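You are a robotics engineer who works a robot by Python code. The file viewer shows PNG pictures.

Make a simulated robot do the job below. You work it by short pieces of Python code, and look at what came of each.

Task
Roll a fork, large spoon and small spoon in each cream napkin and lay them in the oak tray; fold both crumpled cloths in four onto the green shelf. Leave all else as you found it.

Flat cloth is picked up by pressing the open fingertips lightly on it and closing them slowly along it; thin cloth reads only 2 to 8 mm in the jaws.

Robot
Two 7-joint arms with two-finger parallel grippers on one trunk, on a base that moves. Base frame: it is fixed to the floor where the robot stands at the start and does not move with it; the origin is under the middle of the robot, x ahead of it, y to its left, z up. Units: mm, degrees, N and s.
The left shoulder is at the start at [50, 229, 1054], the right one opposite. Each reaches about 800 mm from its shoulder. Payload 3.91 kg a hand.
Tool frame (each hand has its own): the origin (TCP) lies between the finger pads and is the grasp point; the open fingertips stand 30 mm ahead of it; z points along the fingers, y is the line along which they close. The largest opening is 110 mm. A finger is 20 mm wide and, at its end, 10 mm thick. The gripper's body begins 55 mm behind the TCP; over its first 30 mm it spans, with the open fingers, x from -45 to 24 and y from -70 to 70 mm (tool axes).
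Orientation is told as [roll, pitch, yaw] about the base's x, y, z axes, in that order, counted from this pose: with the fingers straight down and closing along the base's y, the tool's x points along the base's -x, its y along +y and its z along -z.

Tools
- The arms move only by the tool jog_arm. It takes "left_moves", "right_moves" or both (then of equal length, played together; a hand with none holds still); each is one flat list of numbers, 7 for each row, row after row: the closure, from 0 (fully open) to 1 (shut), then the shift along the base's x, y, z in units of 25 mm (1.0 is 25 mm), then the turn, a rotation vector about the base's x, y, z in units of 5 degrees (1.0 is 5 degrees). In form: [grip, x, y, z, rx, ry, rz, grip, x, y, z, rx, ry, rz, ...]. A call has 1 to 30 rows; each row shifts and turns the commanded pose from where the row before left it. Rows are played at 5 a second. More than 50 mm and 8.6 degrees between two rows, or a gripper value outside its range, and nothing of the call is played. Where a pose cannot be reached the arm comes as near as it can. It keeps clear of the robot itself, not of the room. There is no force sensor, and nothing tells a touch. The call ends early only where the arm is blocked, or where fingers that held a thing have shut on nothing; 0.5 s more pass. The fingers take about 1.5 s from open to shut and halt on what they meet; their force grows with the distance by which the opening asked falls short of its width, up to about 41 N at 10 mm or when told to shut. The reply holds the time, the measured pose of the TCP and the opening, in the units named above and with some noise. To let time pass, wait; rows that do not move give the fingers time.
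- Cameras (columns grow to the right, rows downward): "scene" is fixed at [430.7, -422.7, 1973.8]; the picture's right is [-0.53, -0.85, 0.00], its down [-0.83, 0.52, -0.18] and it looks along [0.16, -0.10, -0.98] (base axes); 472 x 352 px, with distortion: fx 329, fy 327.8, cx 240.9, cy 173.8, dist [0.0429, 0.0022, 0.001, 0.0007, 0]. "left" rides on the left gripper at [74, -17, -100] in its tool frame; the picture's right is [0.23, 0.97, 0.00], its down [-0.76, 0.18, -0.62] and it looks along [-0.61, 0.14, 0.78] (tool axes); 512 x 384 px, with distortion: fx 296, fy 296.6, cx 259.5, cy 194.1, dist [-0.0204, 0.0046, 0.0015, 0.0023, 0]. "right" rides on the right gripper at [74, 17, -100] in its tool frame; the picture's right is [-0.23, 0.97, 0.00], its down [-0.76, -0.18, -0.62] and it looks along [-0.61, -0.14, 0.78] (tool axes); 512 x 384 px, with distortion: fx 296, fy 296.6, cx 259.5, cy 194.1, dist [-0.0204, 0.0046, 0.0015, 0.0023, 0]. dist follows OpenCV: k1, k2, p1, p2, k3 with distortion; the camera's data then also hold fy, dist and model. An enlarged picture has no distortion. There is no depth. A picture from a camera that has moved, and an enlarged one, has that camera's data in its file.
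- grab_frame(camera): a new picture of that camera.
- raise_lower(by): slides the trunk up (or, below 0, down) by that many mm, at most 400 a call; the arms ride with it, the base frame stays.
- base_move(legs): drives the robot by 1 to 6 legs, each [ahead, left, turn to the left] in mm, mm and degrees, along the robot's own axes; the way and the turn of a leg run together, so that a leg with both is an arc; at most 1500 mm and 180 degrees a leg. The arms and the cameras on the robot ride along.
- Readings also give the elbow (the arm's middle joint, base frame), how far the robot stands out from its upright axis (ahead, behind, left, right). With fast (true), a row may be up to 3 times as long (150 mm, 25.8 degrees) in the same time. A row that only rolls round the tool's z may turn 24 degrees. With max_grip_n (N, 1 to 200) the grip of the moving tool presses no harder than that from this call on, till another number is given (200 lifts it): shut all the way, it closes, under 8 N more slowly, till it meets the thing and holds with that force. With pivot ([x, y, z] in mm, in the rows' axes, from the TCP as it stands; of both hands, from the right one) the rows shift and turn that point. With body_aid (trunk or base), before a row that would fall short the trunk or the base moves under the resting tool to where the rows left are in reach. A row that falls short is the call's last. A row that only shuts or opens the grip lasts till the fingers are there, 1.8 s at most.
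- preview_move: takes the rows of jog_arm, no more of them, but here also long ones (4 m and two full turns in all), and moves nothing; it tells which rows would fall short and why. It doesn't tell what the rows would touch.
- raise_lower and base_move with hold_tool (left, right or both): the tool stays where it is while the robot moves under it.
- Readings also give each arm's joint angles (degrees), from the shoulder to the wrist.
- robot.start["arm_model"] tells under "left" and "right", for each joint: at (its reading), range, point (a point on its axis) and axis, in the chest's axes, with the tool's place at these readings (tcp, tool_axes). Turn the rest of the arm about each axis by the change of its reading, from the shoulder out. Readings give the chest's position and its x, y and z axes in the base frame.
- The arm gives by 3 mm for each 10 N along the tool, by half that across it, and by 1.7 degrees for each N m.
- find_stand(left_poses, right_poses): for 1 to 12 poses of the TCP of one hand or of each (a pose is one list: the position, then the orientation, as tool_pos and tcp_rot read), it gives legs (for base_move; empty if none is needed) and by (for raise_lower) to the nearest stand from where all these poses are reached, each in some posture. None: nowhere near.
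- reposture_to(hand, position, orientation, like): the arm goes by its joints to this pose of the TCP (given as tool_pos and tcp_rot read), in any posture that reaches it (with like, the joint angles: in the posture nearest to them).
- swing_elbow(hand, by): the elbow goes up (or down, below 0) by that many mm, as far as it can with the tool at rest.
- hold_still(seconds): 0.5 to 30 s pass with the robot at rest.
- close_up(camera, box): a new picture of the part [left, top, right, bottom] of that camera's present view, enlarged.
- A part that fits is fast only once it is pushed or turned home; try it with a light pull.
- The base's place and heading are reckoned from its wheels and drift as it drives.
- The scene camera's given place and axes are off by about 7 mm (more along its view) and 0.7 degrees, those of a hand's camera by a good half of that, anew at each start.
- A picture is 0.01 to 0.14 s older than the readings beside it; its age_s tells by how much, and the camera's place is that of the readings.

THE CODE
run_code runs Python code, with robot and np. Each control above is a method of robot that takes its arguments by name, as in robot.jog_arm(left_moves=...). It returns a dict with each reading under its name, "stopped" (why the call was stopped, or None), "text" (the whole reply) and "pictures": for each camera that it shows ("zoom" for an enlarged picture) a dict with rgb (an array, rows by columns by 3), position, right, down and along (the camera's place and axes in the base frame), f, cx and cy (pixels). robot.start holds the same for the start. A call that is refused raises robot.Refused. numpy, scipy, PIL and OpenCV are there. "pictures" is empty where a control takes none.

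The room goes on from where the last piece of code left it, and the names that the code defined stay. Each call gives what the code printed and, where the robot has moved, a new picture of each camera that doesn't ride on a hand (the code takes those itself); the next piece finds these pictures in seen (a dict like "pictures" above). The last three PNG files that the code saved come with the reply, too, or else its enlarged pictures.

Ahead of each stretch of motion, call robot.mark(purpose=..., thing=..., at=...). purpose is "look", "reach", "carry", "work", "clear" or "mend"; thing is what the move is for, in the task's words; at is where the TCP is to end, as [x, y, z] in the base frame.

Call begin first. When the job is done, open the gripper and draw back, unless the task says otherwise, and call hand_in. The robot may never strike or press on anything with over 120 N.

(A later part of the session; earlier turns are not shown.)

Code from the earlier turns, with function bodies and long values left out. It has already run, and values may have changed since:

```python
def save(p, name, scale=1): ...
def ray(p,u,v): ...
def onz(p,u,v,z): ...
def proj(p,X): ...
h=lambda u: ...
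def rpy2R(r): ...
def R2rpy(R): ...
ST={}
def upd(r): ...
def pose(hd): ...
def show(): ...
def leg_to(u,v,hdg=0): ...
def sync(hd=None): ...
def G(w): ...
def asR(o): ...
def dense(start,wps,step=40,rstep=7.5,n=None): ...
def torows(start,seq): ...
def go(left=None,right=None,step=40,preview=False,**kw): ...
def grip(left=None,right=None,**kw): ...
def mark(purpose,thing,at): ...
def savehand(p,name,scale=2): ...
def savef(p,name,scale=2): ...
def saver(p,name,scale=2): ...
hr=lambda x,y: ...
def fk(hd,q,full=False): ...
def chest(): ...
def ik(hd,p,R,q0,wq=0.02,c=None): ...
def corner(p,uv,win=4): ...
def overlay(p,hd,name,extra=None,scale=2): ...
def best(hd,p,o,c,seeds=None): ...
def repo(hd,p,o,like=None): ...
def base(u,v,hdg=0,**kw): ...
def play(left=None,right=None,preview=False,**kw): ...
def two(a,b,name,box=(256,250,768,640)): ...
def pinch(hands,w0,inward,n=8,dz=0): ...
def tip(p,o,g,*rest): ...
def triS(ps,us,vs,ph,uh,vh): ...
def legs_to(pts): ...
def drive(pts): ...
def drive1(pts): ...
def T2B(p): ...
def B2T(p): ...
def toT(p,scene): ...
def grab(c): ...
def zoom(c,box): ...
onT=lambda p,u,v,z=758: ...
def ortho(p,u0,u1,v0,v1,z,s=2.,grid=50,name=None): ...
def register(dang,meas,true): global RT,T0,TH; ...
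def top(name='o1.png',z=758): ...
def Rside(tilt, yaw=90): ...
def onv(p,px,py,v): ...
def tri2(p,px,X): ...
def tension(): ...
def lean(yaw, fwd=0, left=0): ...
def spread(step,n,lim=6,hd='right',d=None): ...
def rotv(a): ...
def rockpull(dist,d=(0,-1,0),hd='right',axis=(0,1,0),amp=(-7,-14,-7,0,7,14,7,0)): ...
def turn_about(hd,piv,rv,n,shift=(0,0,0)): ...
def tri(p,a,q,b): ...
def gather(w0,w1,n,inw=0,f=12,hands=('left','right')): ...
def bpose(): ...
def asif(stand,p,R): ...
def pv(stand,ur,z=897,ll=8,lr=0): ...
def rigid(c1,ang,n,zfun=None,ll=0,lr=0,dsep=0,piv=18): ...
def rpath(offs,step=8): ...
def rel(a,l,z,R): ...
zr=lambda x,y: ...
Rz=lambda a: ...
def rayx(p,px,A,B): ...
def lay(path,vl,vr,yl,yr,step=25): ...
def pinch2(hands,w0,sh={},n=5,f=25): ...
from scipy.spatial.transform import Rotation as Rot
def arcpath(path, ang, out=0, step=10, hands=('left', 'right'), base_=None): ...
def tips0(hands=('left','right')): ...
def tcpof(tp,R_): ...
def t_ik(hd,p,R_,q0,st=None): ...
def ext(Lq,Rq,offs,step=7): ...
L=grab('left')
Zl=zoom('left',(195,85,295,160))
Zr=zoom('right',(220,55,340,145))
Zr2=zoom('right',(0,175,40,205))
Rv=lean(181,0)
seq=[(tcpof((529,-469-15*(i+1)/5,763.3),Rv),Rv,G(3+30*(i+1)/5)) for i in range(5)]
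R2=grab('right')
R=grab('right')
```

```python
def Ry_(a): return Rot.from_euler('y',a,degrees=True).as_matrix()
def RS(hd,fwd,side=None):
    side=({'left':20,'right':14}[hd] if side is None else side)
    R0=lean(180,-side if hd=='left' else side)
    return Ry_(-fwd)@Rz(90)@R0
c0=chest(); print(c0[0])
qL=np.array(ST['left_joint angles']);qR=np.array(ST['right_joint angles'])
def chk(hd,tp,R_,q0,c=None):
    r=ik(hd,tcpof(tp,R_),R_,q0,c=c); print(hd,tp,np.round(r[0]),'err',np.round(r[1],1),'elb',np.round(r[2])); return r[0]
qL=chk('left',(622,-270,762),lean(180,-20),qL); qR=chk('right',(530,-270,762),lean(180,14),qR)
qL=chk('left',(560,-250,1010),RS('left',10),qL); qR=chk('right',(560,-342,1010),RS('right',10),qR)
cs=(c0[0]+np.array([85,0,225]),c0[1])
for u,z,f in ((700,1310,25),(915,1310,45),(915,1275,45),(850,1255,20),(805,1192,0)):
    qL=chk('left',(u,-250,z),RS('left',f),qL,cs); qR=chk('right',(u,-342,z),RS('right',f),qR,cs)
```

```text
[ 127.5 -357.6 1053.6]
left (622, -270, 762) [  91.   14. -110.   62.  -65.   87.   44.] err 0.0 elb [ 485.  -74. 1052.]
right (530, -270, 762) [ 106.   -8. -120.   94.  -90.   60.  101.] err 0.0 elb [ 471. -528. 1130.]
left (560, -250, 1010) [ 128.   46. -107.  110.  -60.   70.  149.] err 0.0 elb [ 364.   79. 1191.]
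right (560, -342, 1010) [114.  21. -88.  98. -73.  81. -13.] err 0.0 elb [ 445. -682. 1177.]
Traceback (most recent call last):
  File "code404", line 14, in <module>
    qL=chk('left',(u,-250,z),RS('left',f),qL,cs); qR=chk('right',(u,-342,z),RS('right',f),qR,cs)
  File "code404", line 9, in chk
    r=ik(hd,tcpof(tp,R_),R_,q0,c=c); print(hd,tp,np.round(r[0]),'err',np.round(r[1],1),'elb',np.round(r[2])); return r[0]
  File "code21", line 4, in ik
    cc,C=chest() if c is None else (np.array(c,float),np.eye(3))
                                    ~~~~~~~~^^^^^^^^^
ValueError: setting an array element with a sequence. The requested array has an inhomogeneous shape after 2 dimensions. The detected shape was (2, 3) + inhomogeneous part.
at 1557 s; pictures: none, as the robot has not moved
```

```python
cs=c0[0]+np.array([85,0,225])
for u,z,f in ((700,1310,25),(915,1310,45),(915,1275,45),(850,1255,20),(805,1192,0)):
    qL=chk('left',(u,-250,z),RS('left',f),qL,cs); qR=chk('right',(u,-342,z),RS('right',f),qR,cs)
print(ST['trunk travel left (down, up)'])
```

```text
left (700, -250, 1310) [ 133.   43. -104.  102.  -66.   69.  145.] err 0.0 elb [ 443.   67. 1439.]
right (700, -342, 1310) [121.  20. -88.  91. -80.  81. -19.] err 0.0 elb [ 518. -673. 1434.]
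left (915, -250, 1310) [ 117.   26. -106.   64.  -76.   50.  121.] err 0.0 elb [ 521.  -12. 1406.]
right (915, -342, 1310) [112.   5. -95.  51. -93.  60. -45.] err 0.0 elb [ 550. -596. 1395.]
left (915, -250, 1275) [ 115.   27. -108.   68.  -79.   46.  124.] err 0.0 elb [ 522.   -5. 1395.]
right (915, -342, 1275) [110.   7. -97.  56. -96.  57. -41.] err 0.0 elb [ 555. -607. 1382.]
left (850, -250, 1255) [ 115.   24. -104.   61.  -63.   71.  121.] err 0.0 elb [ 528.  -19. 1398.]
right (850, -342, 1255) [109.   3. -90.  46. -80.  80. -48.] err 0.0 elb [ 556. -585. 1380.]
left (805, -250, 1192) [ 109.   22. -104.   56.  -55.   84.  122.] err 0.0 elb [ 543.  -31. 1370.]
right (805, -342, 1192) [103.  -0. -89.  38. -72.  92. -50.] err 0.0 elb [ 565. -566. 1347.]
[-273.0, 230.0]
at 1557 s; pictures: none, as the robot has not moved
```

```python
mark('reach','short edge of the halved yellow cloth',(617,-268,792))
RLp=lean(180,-11)
go(left=[tip((575,-270,822),lean(181,0),G(40),30),tip((614,-268,798),RLp,G(40),25)],
   right=[tip((520,-450,815),lean(181,6),G(44),30),tip((520,-430,815),lean(181,8),G(44),25)])
L=grab('left');saver(L,'d5_o.png')
ortho(L,480,680,-340,-220,762,4.5,grid=10,name='d5_p.png')
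```

```text
NOTE ["left joints allow a turn about the tool's z of: [220.0, -130.0]", "right joints allow a turn about the tool's z of: [100.0, -260.0]"]
left at [ 618.9 -267.3  827.2] [   0.2  -11.1 -179.8] w 40.3 err [-0.8  0.7 -0.2] 0.3
right at [ 515.5 -429.   844.7] [   0.1    8.1 -179.2] w 44.6 err [-0.3  1.  -0. ] 0.3
at 1559 s; pictures: scene, d5_o.png, d5_p.png
```

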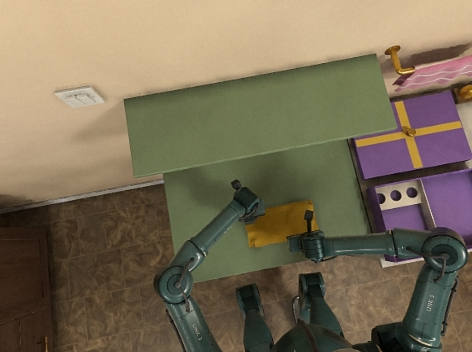

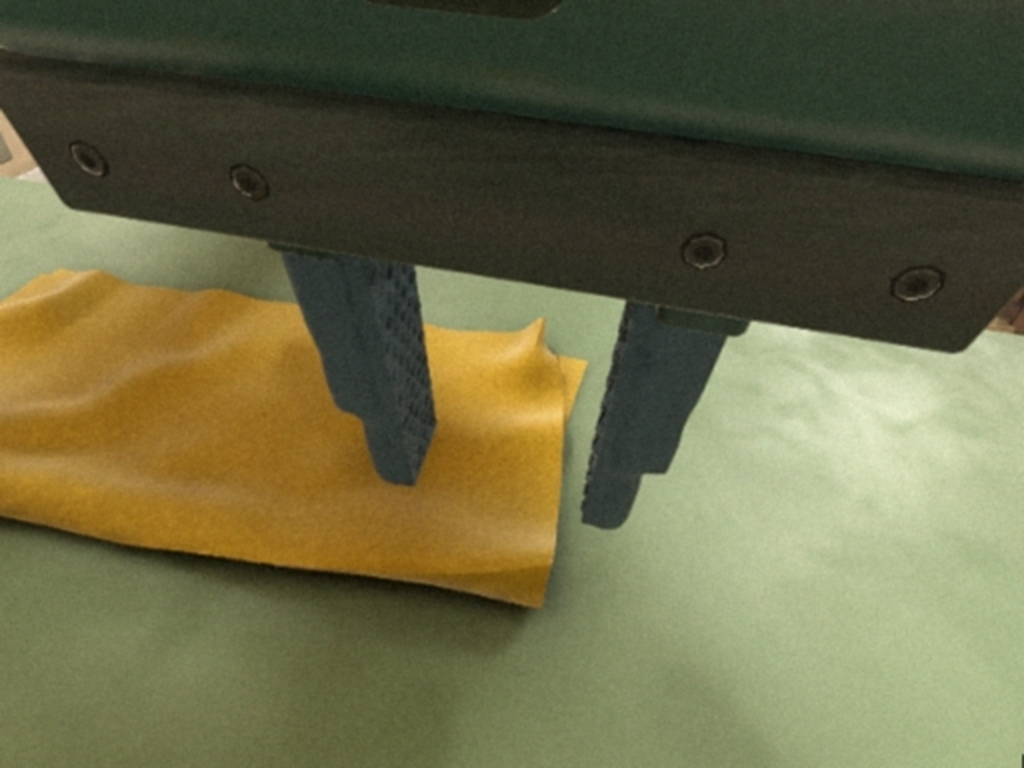

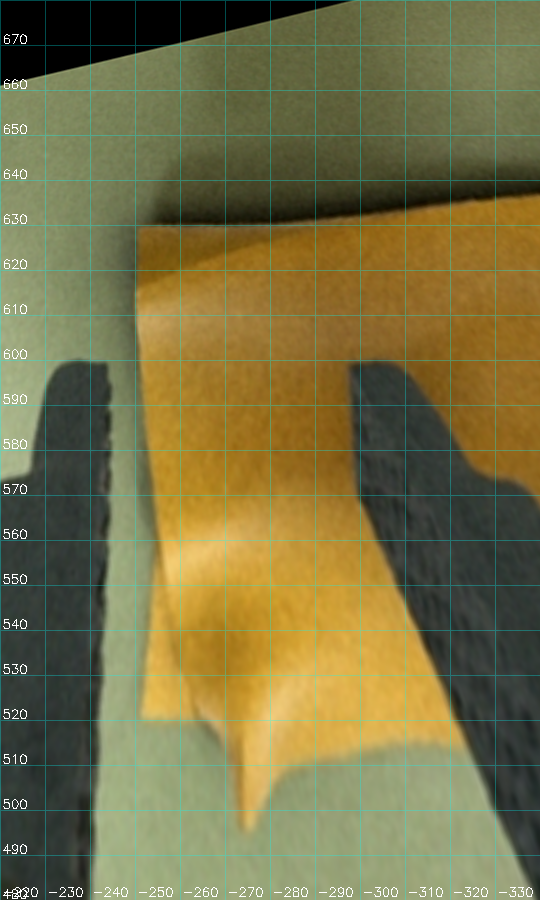

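```python
go(left=[tip((615,-272.5,778),RLp,G(36),12),tip((615,-272.5,761.2),RLp,G(36),7)])
L=grab('left')
pinch2(['left'],36,{'left':(0,0,0)},n=8)
L2=grab('left');two(L,L2,'d5_q.png')
```

```text
NOTE ["left joints allow a turn about the tool's z of: [220.0, -130.0]"]
left at [ 620.8 -272.2  791.6] [  -0.2  -10.8 -179.8] w 36.3 err [0.  0.3 1. ] 0.4
NOTE ["left joints allow a turn about the tool's z of: [220.0, -130.0]"]
left at [ 620.7 -271.9  791.9] [   0.   -10.8 -179.9] w 3.0 err [-0.   0.6  1.3] 0.2
at 1569 s; pictures: scene, d5_q.png
```

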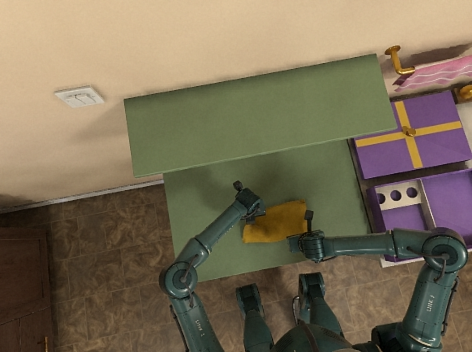

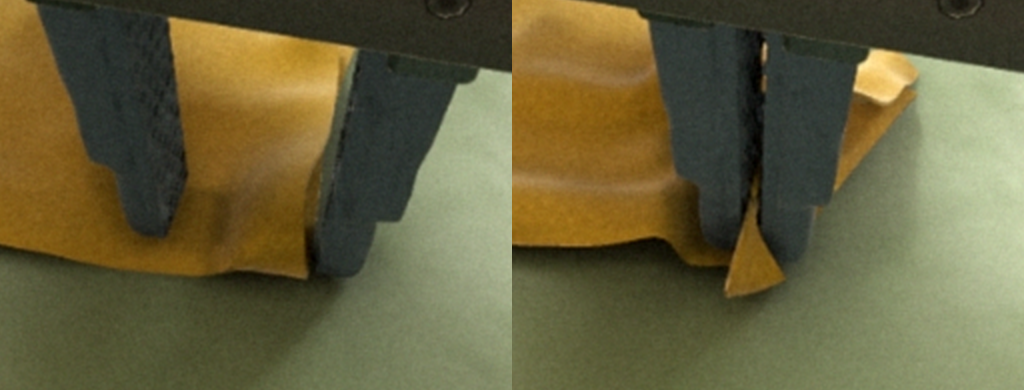

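```python
Z=zoom('scene',(230,190,330,265))
ortho(Z,480,680,-520,-200,762,3,grid=20,name='d5_r.png')
RRp=lean(180,11)
go(left=[tip((615,-272.5,765),lean(180,-22),1.0,10)])
go(right=[tip((500,-350,812),RRp,G(44),30),tip((505,-268,796),RRp,G(44),20)],preview=True)
```

```text
NOTE ["left joints allow a turn about the tool's z of: [220.0, -140.0]"]
left at [ 625.6 -271.7  792.7] [   0.   -21.8 -179.9] w 3.0 err [-0.6  0.8 -0.1] 0.2
PREVIEW every row is in reach
at 1570 s; pictures: scene, d5_r.png
```

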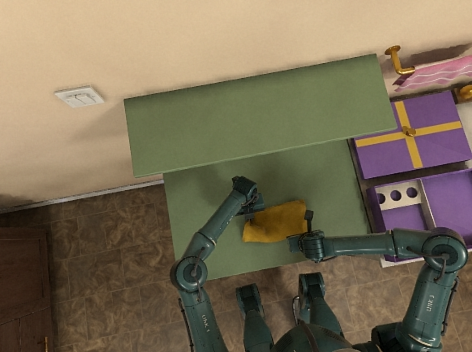

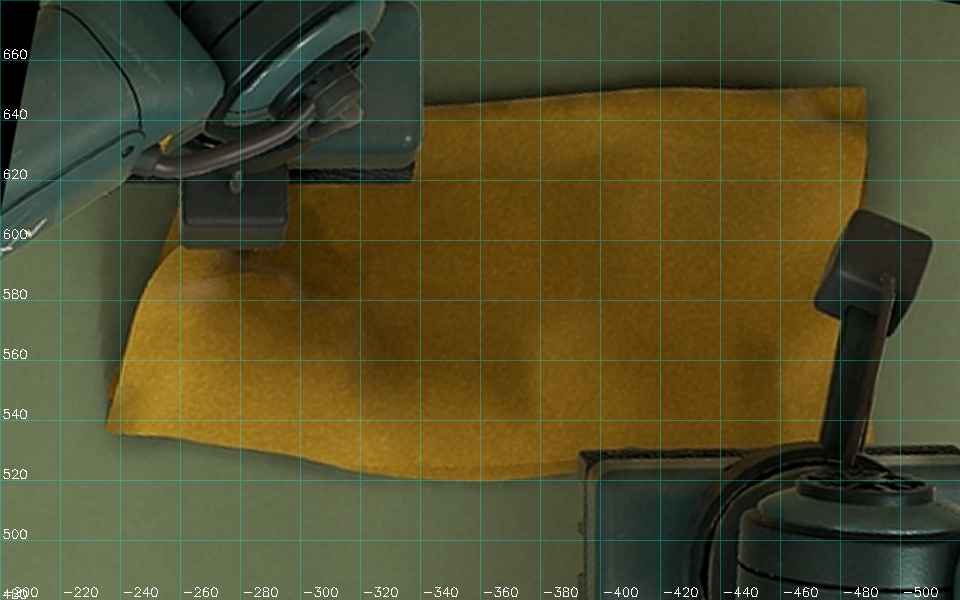

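```python
RRp=lean(180,20)
go(left=[tip((631,-270,766),lean(180,-24),1.0,6)],right=[tip((512,-350,810),lean(180,16),G(44),30)])
go(right=[tip((535,-262,792),RRp,G(44),20)])
R=grab('right');saver(R,'d5_s.png')
ortho(R,490,650,-330,-200,762,5,grid=10,name='d5_t.png')
```

```text
NOTE ["left joints allow a turn about the tool's z of: [210.0, -140.0]", "right joints allow a turn about the tool's z of: [60.0, -270.0]"]
left at [ 642.  -269.3  793.1] [  -0.3  -23.8 -179.8] w 3.0 err [-1.2  0.7 -0.3] 0.3
right at [ 503.6 -348.8  838.4] [   0.1   16.  -179.8] w 44.6 err [-0.2  1.2 -0.4] 0.2
NOTE ["right joints allow a turn about the tool's z of: [70.0, -270.0]"]
right at [ 524.6 -261.1  819.8] [   0.2   19.8 -179.9] w 44.6 err [-0.1  0.9 -0.4] 0.3
at 1573 s; pictures: scene, d5_s.png, d5_t.png
```

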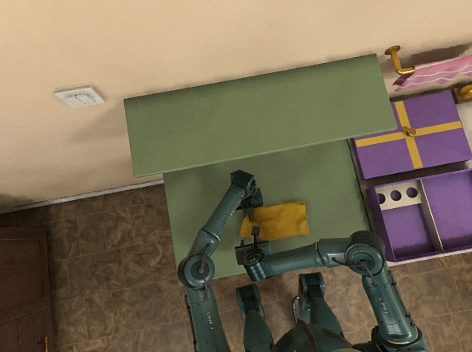

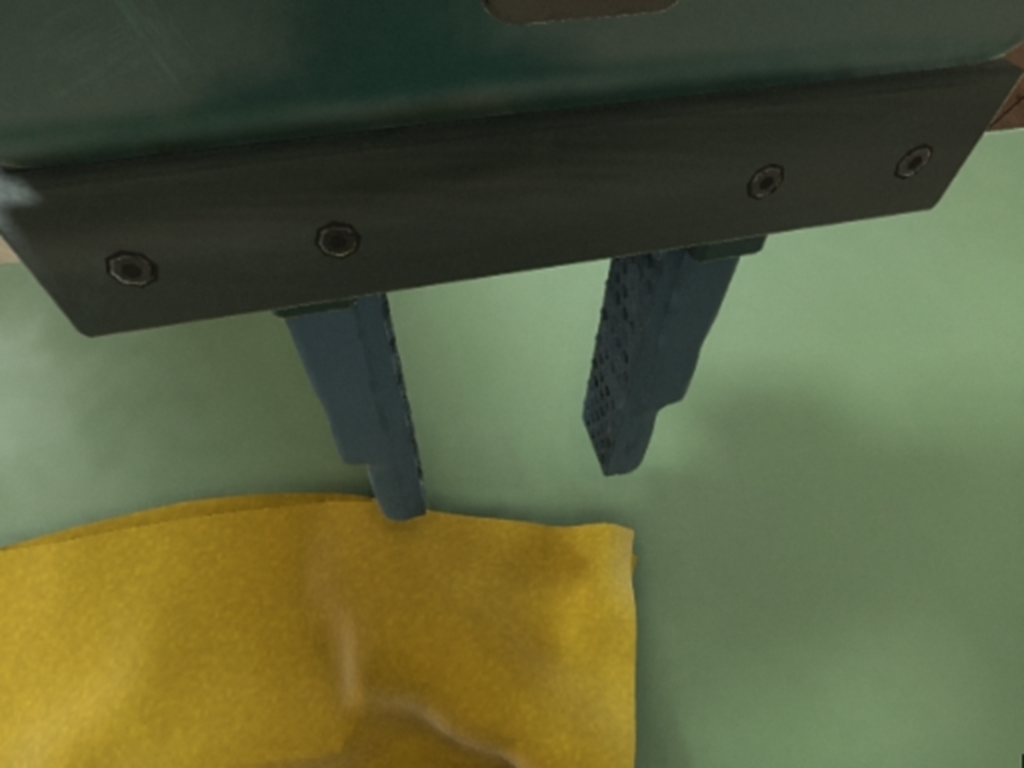

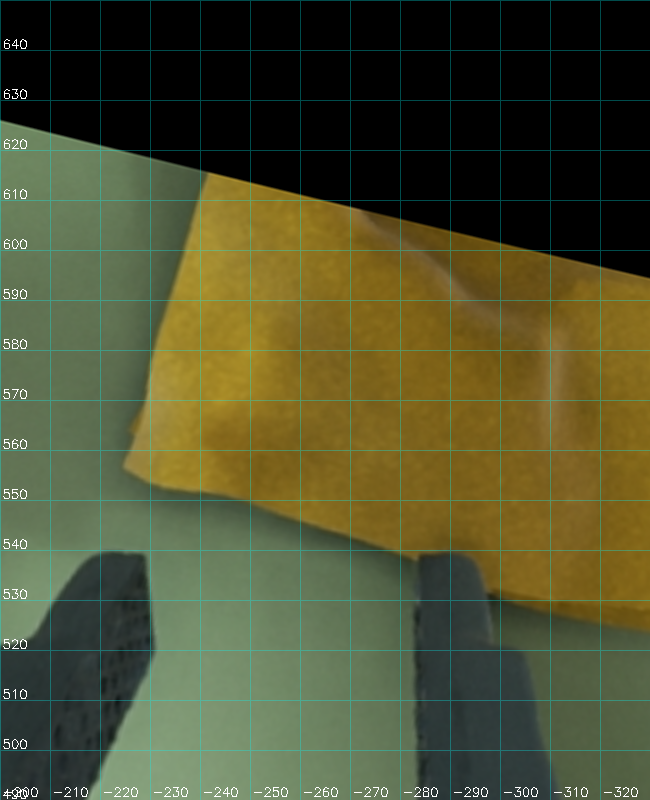

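```python
RRp=Rz(-16)@lean(180,20)
go(right=[tip((566,-250,782),RRp,G(36),14),tip((570,-251,764.4),RRp,G(36),7)])
R=grab('right')
pinch2(['right'],36,{'right':(-1,-4,0)},n=8)
R2=grab('right');two(R,R2,'d5_u.png')
Z=zoom('scene',(215,165,335,275)); save(Z,'d5_v.png')
```

```text
NOTE ["right joints allow a turn about the tool's z of: [60.0, -280.0]"]
right at [ 560.6 -246.8  795.1] [  0.1  20.  164.2] w 36.6 err [0.4 1.3 2.5] 0.1
NOTE ["right joints allow a turn about the tool's z of: [60.0, -280.0]"]
right at [ 560.2 -250.2  795.1] [ -0.1  19.9 164.1] w 2.6 err [1.  2.  2.5] 0.2
at 1578 s; pictures: scene, d5_u.png, d5_v.png
```

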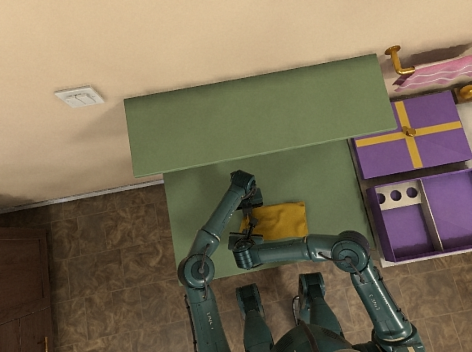

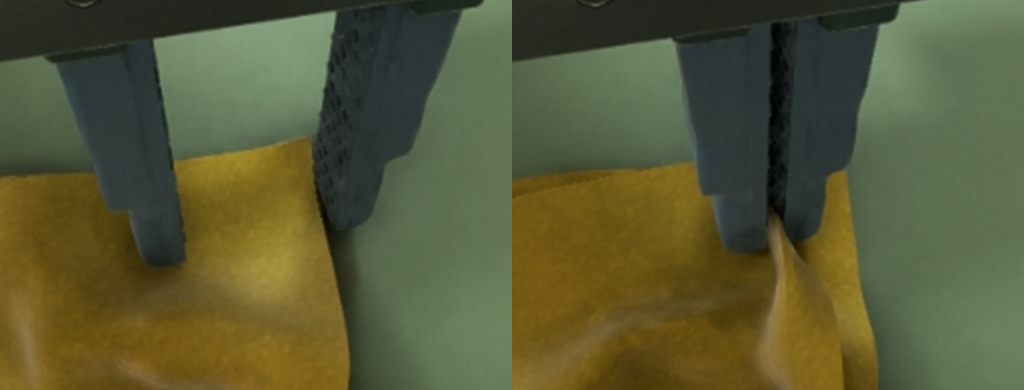

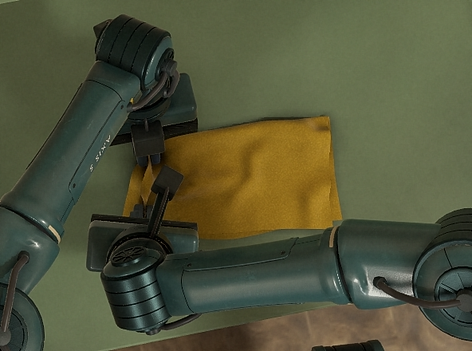

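```python
Zr=zoom('right',(160,70,320,190));saver(Zr,'d5_w.png',2)
L=grab('left');saver(L,'d5_x.png')
Z=zoom('scene',(232,195,277,235)); ortho(Z,520,660,-320,-200,765,6,grid=10,name='d5_y.png')
```

```text
at 1578 s; pictures: d5_w.png, d5_x.png, d5_y.png
```

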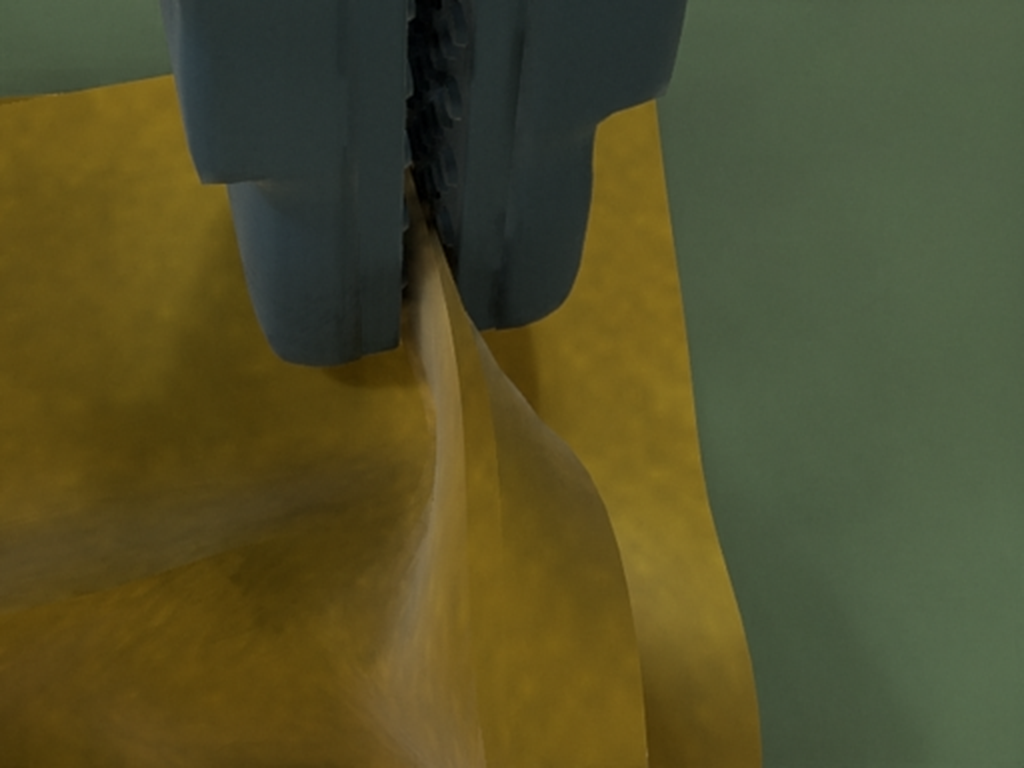

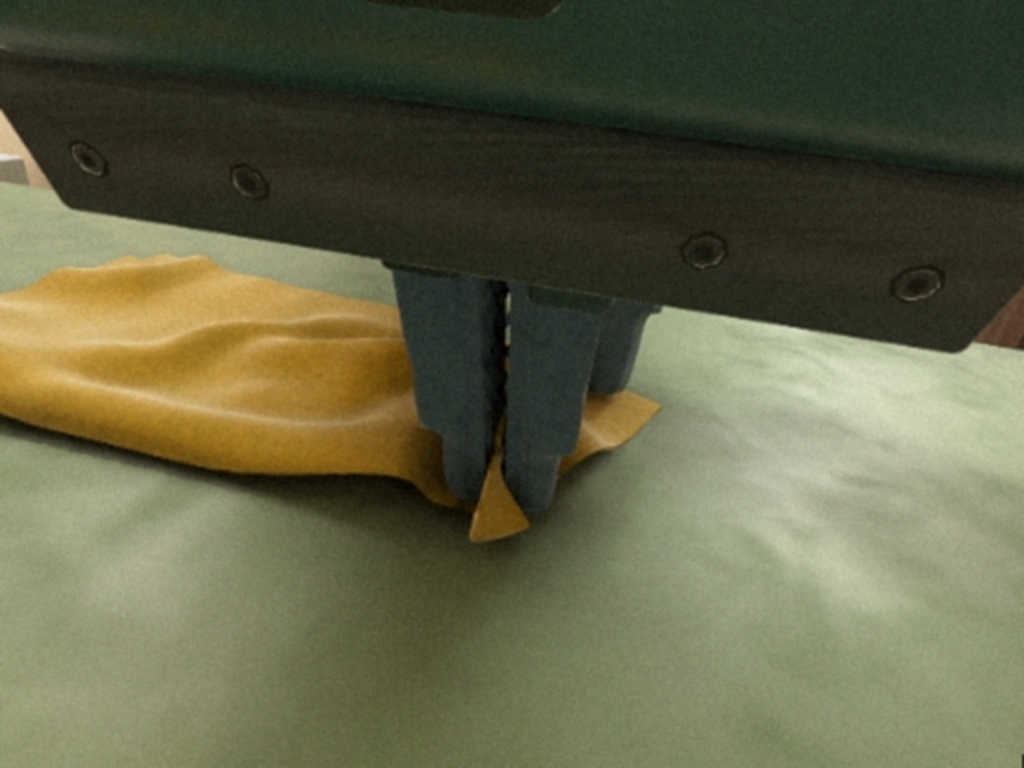

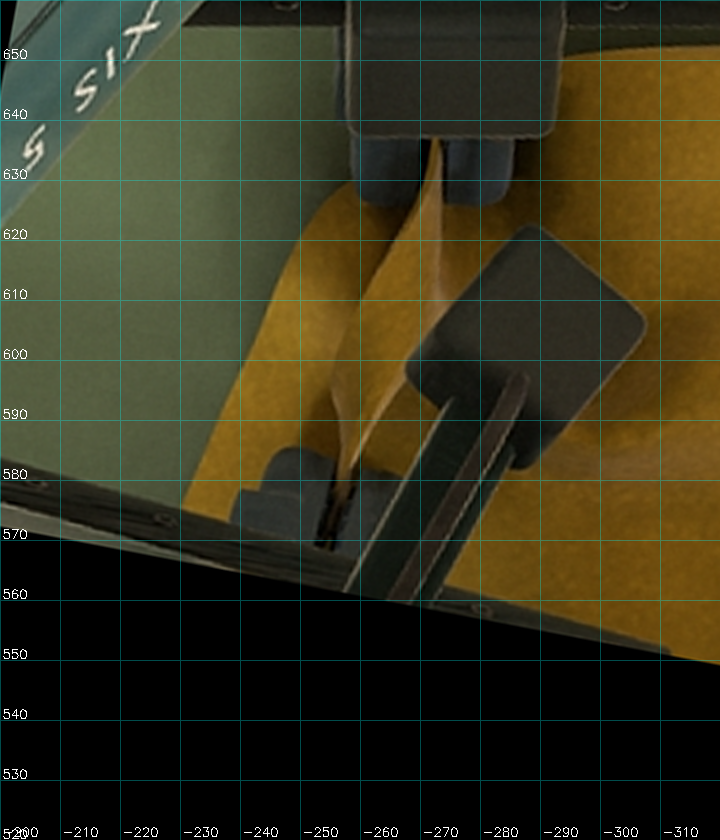

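```python
print(onT(R2,*hr(592,420),760),onT(R2,*hr(606,520),760))
mark('mend','both layers at near corner of yellow cloth',(560,-260,795))
e=np.array([0.276,0.961,0]); t0=np.array([569.5,-254,0])
go(right=[tip(t0+[0,0,772],RRp,1.0,8)])
grip(right=G(36))
go(right=[tip(t0+[1,0,764.0],RRp,G(36),6)])
R=grab('right')
pinch2(['right'],36,{'right':-10*e},n=8)
R2=grab('right');two(R,R2,'d5_z.png')
```

```text
[ 569.2 -225.1  760. ] [ 593.9 -235.7  760. ]
NOTE ["right joints allow a turn about the tool's z of: [60.0, -280.0]"]
right at [ 560.2 -250.2  799.8] [  0.   19.7 164.1] w 2.6 err [ 0.5  1.  -0.4] 0.3
NOTE ["right joints allow a turn about the tool's z of: [60.0, -280.0]"]
right at [ 560.2 -250.2  799.9] [  0.   19.7 164.1] w 35.6 err [ 0.5  1.  -0.3] 0.3
NOTE ["right joints allow a turn about the tool's z of: [60.0, -280.0]"]
right at [ 560.9 -250.4  795.1] [ -0.1  19.8 164.1] w 35.6 err [0.3 0.8 2.9] 0.2
NOTE ["right joints allow a turn about the tool's z of: [60.0, -280.0]"]
right at [ 558.2 -258.4  795.5] [ -0.4  20.2 164. ] w 3.0 err [0.4 2.4 3.3] 0.4
at 1583 s; pictures: scene, d5_z.png
```

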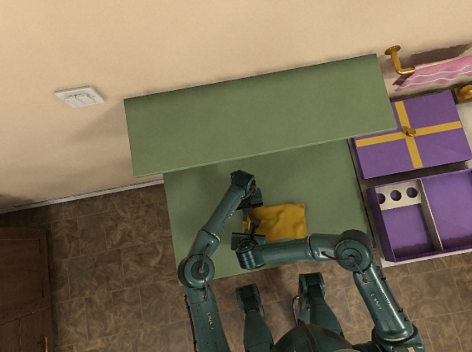

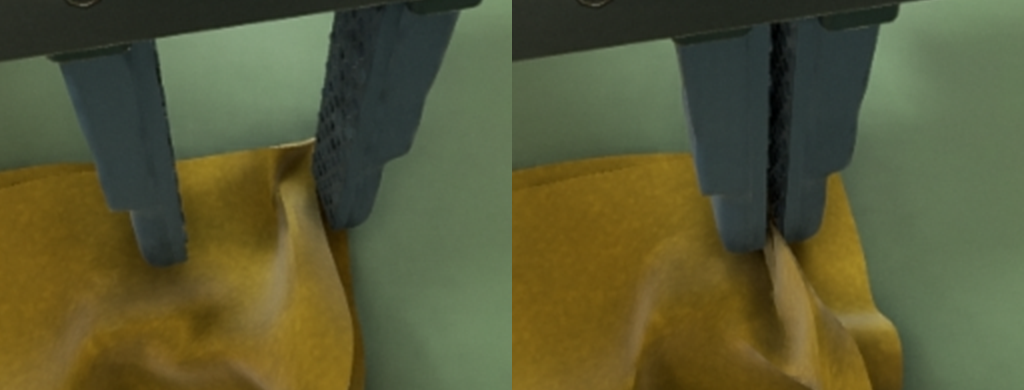

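```python
Zr=zoom('right',(160,70,320,190));saver(Zr,'d6_a.png',2)
Zl=zoom('left',(165,135,265,210));saver(Zl,'d6_b.png',2)
Z=zoom('scene',(232,190,322,250)); ortho(Z,500,680,-520,-200,763,3,grid=20,name='d6_c.png')
```

```text
at 1583 s; pictures: d6_a.png, d6_b.png, d6_c.png
```

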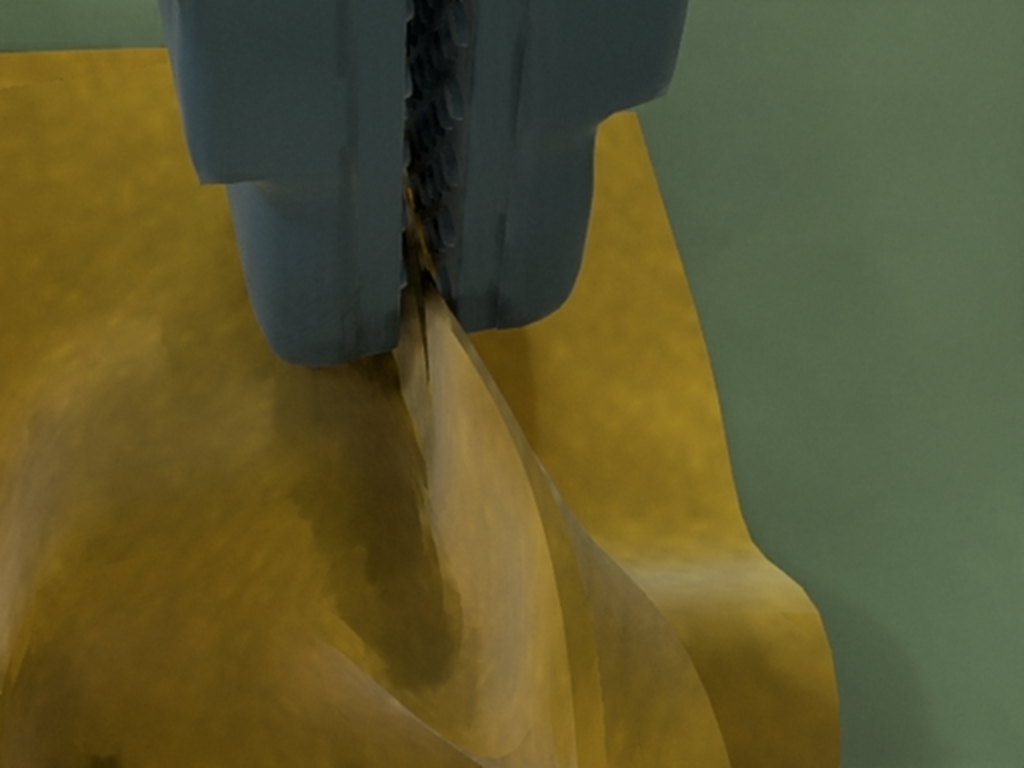

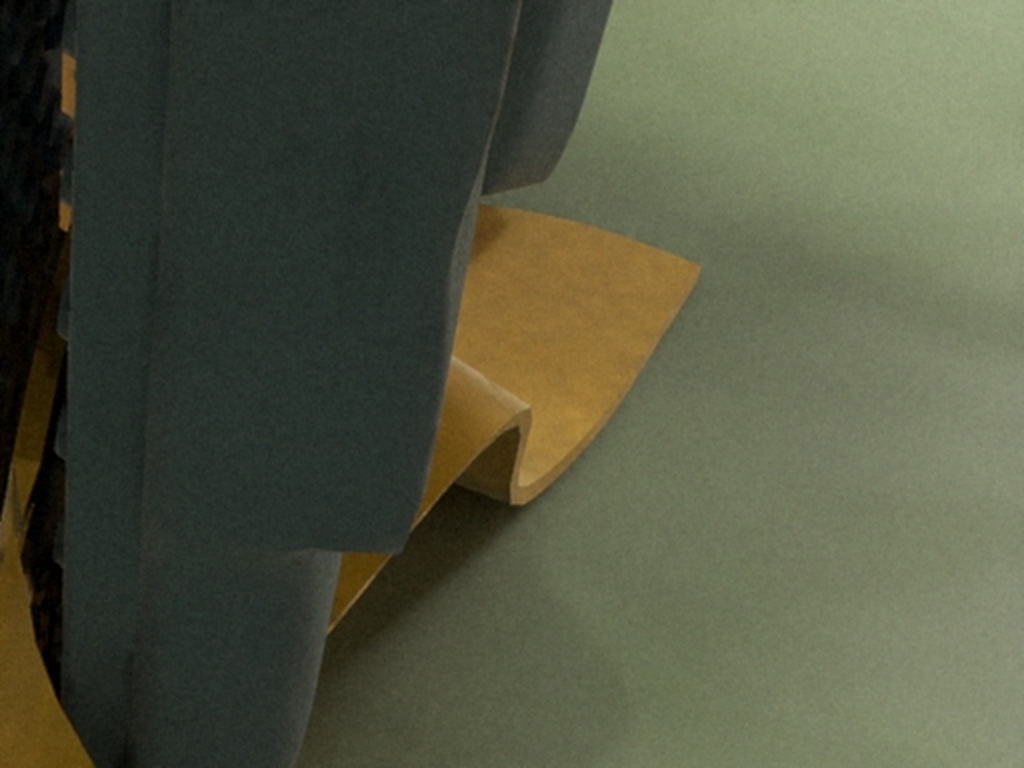

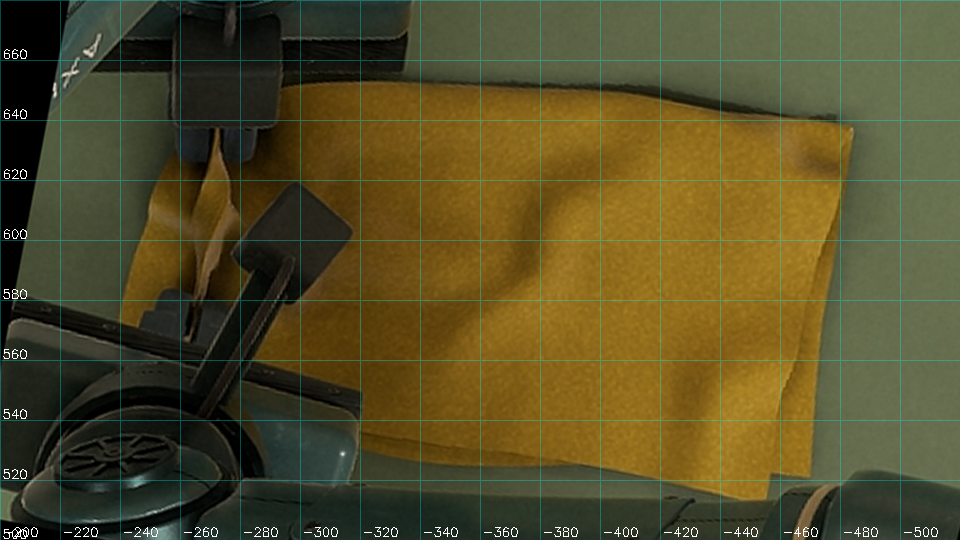

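```python
print([np.round(onT(Zl,*hr(x,y),760),1) for x,y in ((700,265),(480,205),(520,500))])
RRp=Rz(-24)@lean(180,19); e=np.array([np.sin(np.radians(24)),np.cos(np.radians(24)),0])
go(right=[tip((566,-266,772),Rz(-18)@lean(180,20),1.0,6),tip((563,-276,771),RRp,1.0,6)],left=[tip((631,-270,766),lean(180,-28),1.0,6)])
t1=np.array([563,-276,0])+e*17
play(right=[(tcpof(np.array([563,-276,771+1.0*(i+1)])+e*17*(i+1)/4,RRp),RRp,G(36*(i+1)/4)) for i in range(4)])
R=grab('right');saver(R,'d6_d.png')
ortho(R,510,630,-320,-200,761,6,grid=10,name='d6_e.png')
```

```text
[array([ 572. , -236.4,  760. ]), array([ 569.4, -251.2,  760. ]), array([ 603.9, -245.9,  760. ])]
NOTE ["left joints allow a turn about the tool's z of: [210.0, -140.0]", "right joints allow a turn about the tool's z of: [50.0, -290.0]"]
left at [ 644.1 -269.6  792.7] [  -0.2  -27.8 -179.9] w 3.0 err [-1.   0.4  0.2] 0.3
right at [ 554.5 -271.   799.6] [  0.2  18.8 156.2] w 3.0 err [0.4 1.  0.2] 0.3
NOTE ["right joints allow a turn about the tool's z of: [50.0, -290.0]"]
right at [ 560.7 -255.8  803.4] [  0.2  18.8 155.8] w 35.6 err [-0.3  0.7  0. ] 0.4
at 1585 s; pictures: scene, d6_d.png, d6_e.png
```

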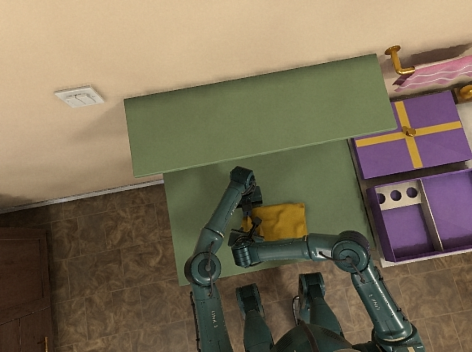

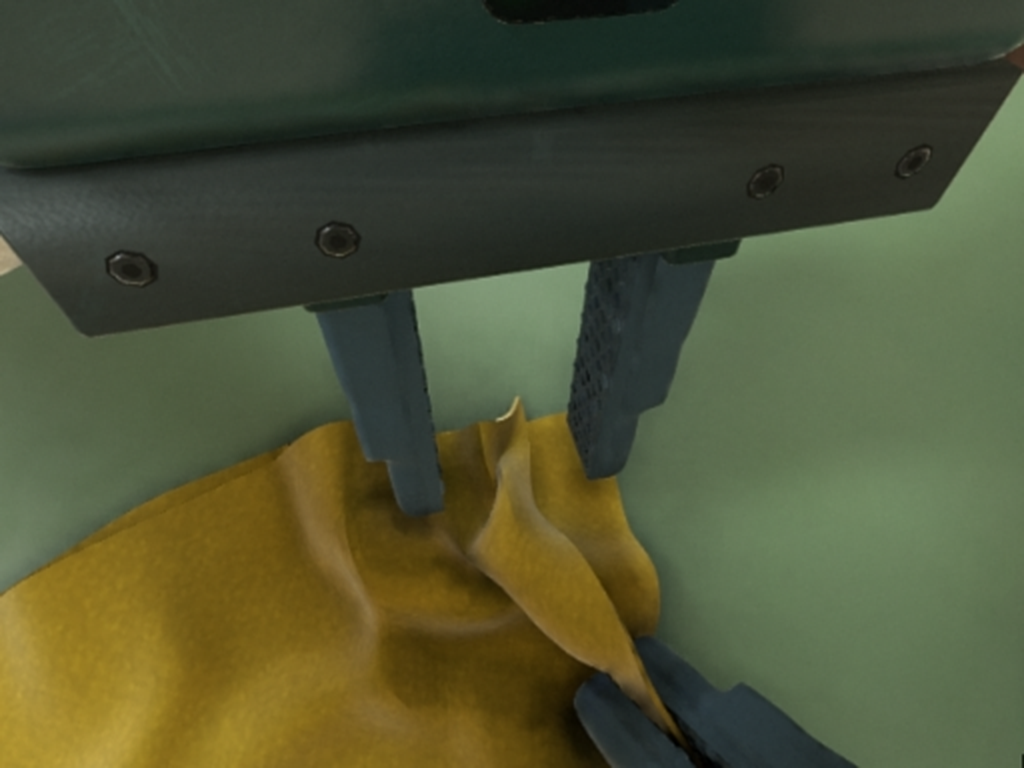

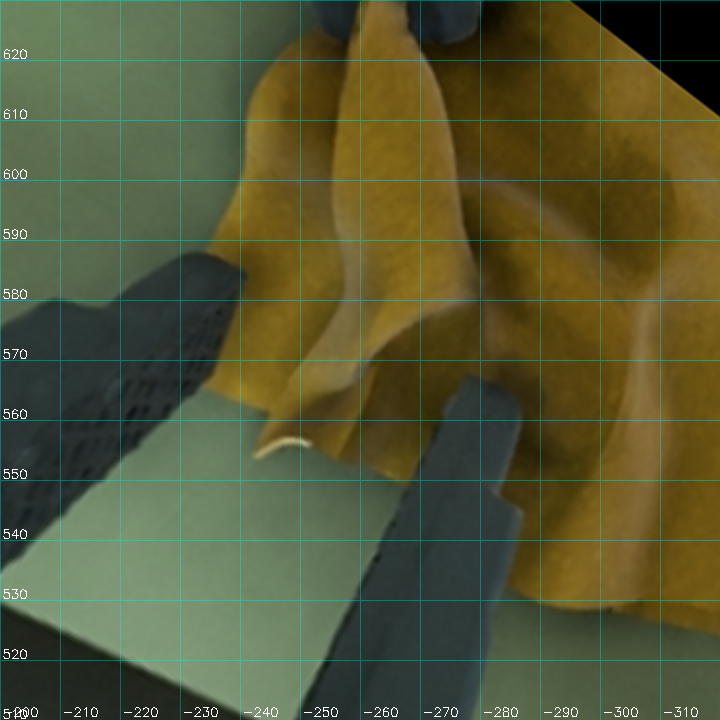

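```python
go(right=[tip((573,-261,764.0),RRp,G(36),5)])
R=grab('right')
pinch2(['right'],36,{'right':-13*e},n=8)
R2=grab('right');two(R,R2,'d6_f.png')
Zr=zoom('right',(160,70,320,190));saver(Zr,'d6_g.png',2)
Zl=zoom('left',(165,115,265,190));saver(Zl,'d6_h.png',2)
```

```text
NOTE ["right joints allow a turn about the tool's z of: [50.0, -290.0]"]
right at [ 563.6 -255.4  794.9] [  0.2  18.8 155.8] w 35.6 err [-0.5  1.6  2.5] 0.4
NOTE ["right joints allow a turn about the tool's z of: [50.0, -290.0]"]
right at [ 558.8 -267.   795.1] [ -0.2  19.1 155.8] w 3.3 err [0.1 1.9 2.7] 0.2
at 1588 s; pictures: scene, d6_f.png, d6_g.png, d6_h.png
```

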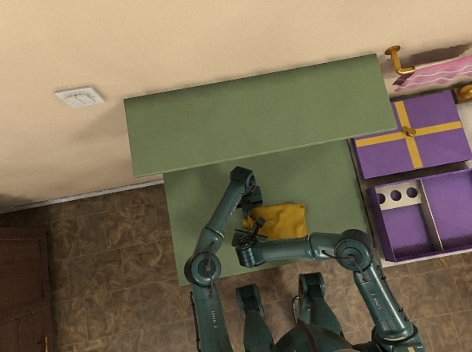

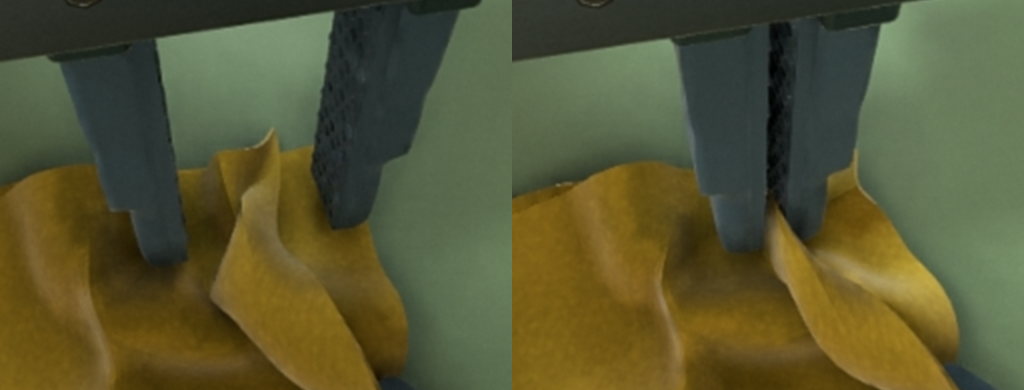

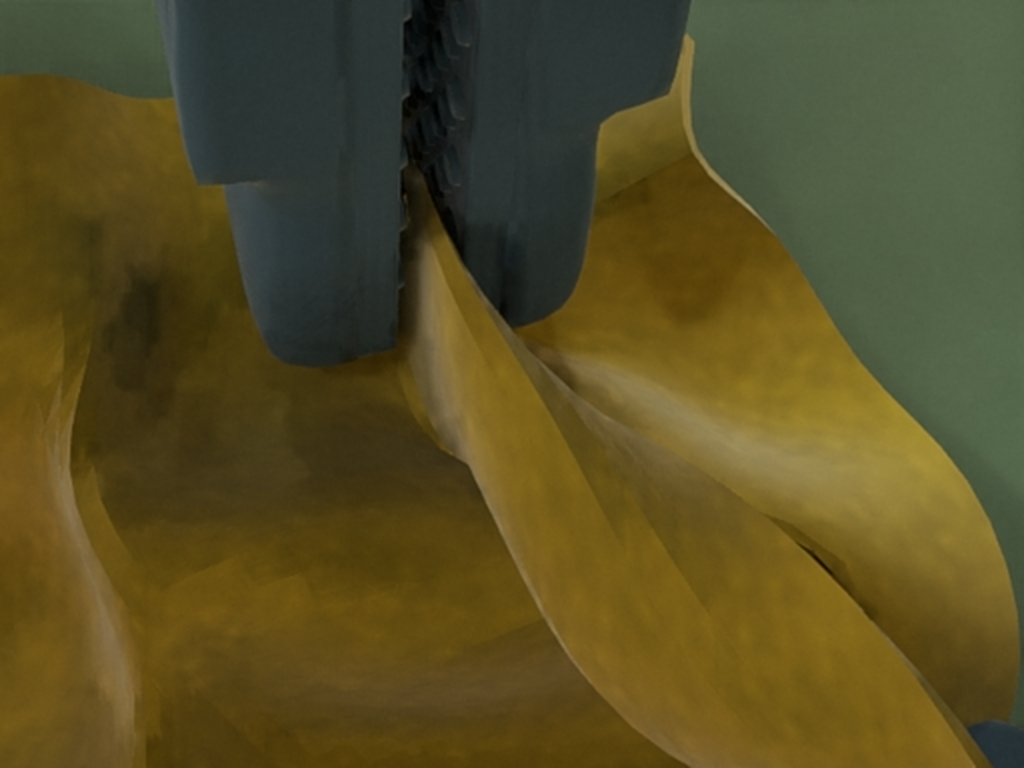

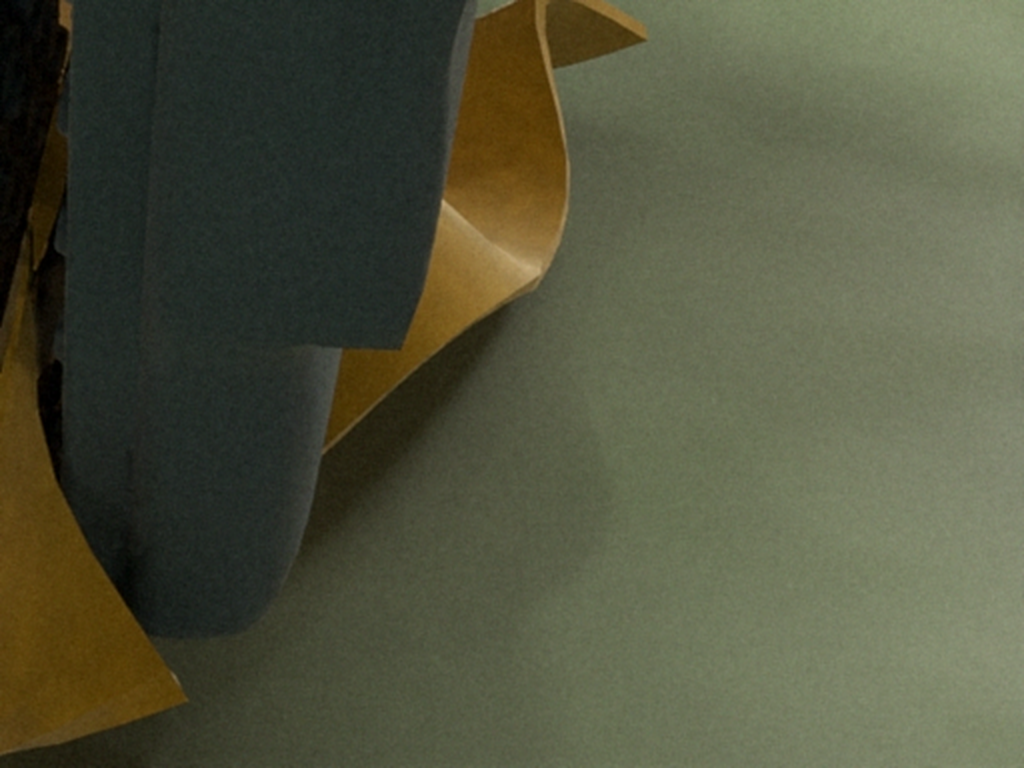

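```python
mark('carry','halved yellow cloth to the shelf',(805,-296,1222))
go(left=[tip((633,-270,790),lean(180,-26),1.0,8),tip((634,-272,820),lean(180,-22),1.0,10)],
   right=[tip((560,-272,790),Rz(-15)@lean(180,18),1.0,8),tip((552,-272,822),lean(180,16),1.0,10)])
print(tension())
L=grab('left');R=grab('right');saver(L,'d6_i.png');saver(R,'d6_j.png')
Z=zoom('scene',(225,185,315,252)); save(Z,'d6_k.png')
```

```text
NOTE ["left joints allow a turn about the tool's z of: [210.0, -140.0]", "right joints allow a turn about the tool's z of: [80.0, -260.0]"]
left at [ 642.9 -271.2  847.5] [  -0.2  -22.  -179.7] w 3.0 err [-2.3  0.8 -0.3] 0.3
right at [ 545.3 -271.2  851.9] [ -0.1  16.4 179.9] w 3.0 err [1.5 0.8 1.1] 0.4
3.8280438460134762
at 1591 s; pictures: scene, d6_i.png, d6_j.png, d6_k.png
```

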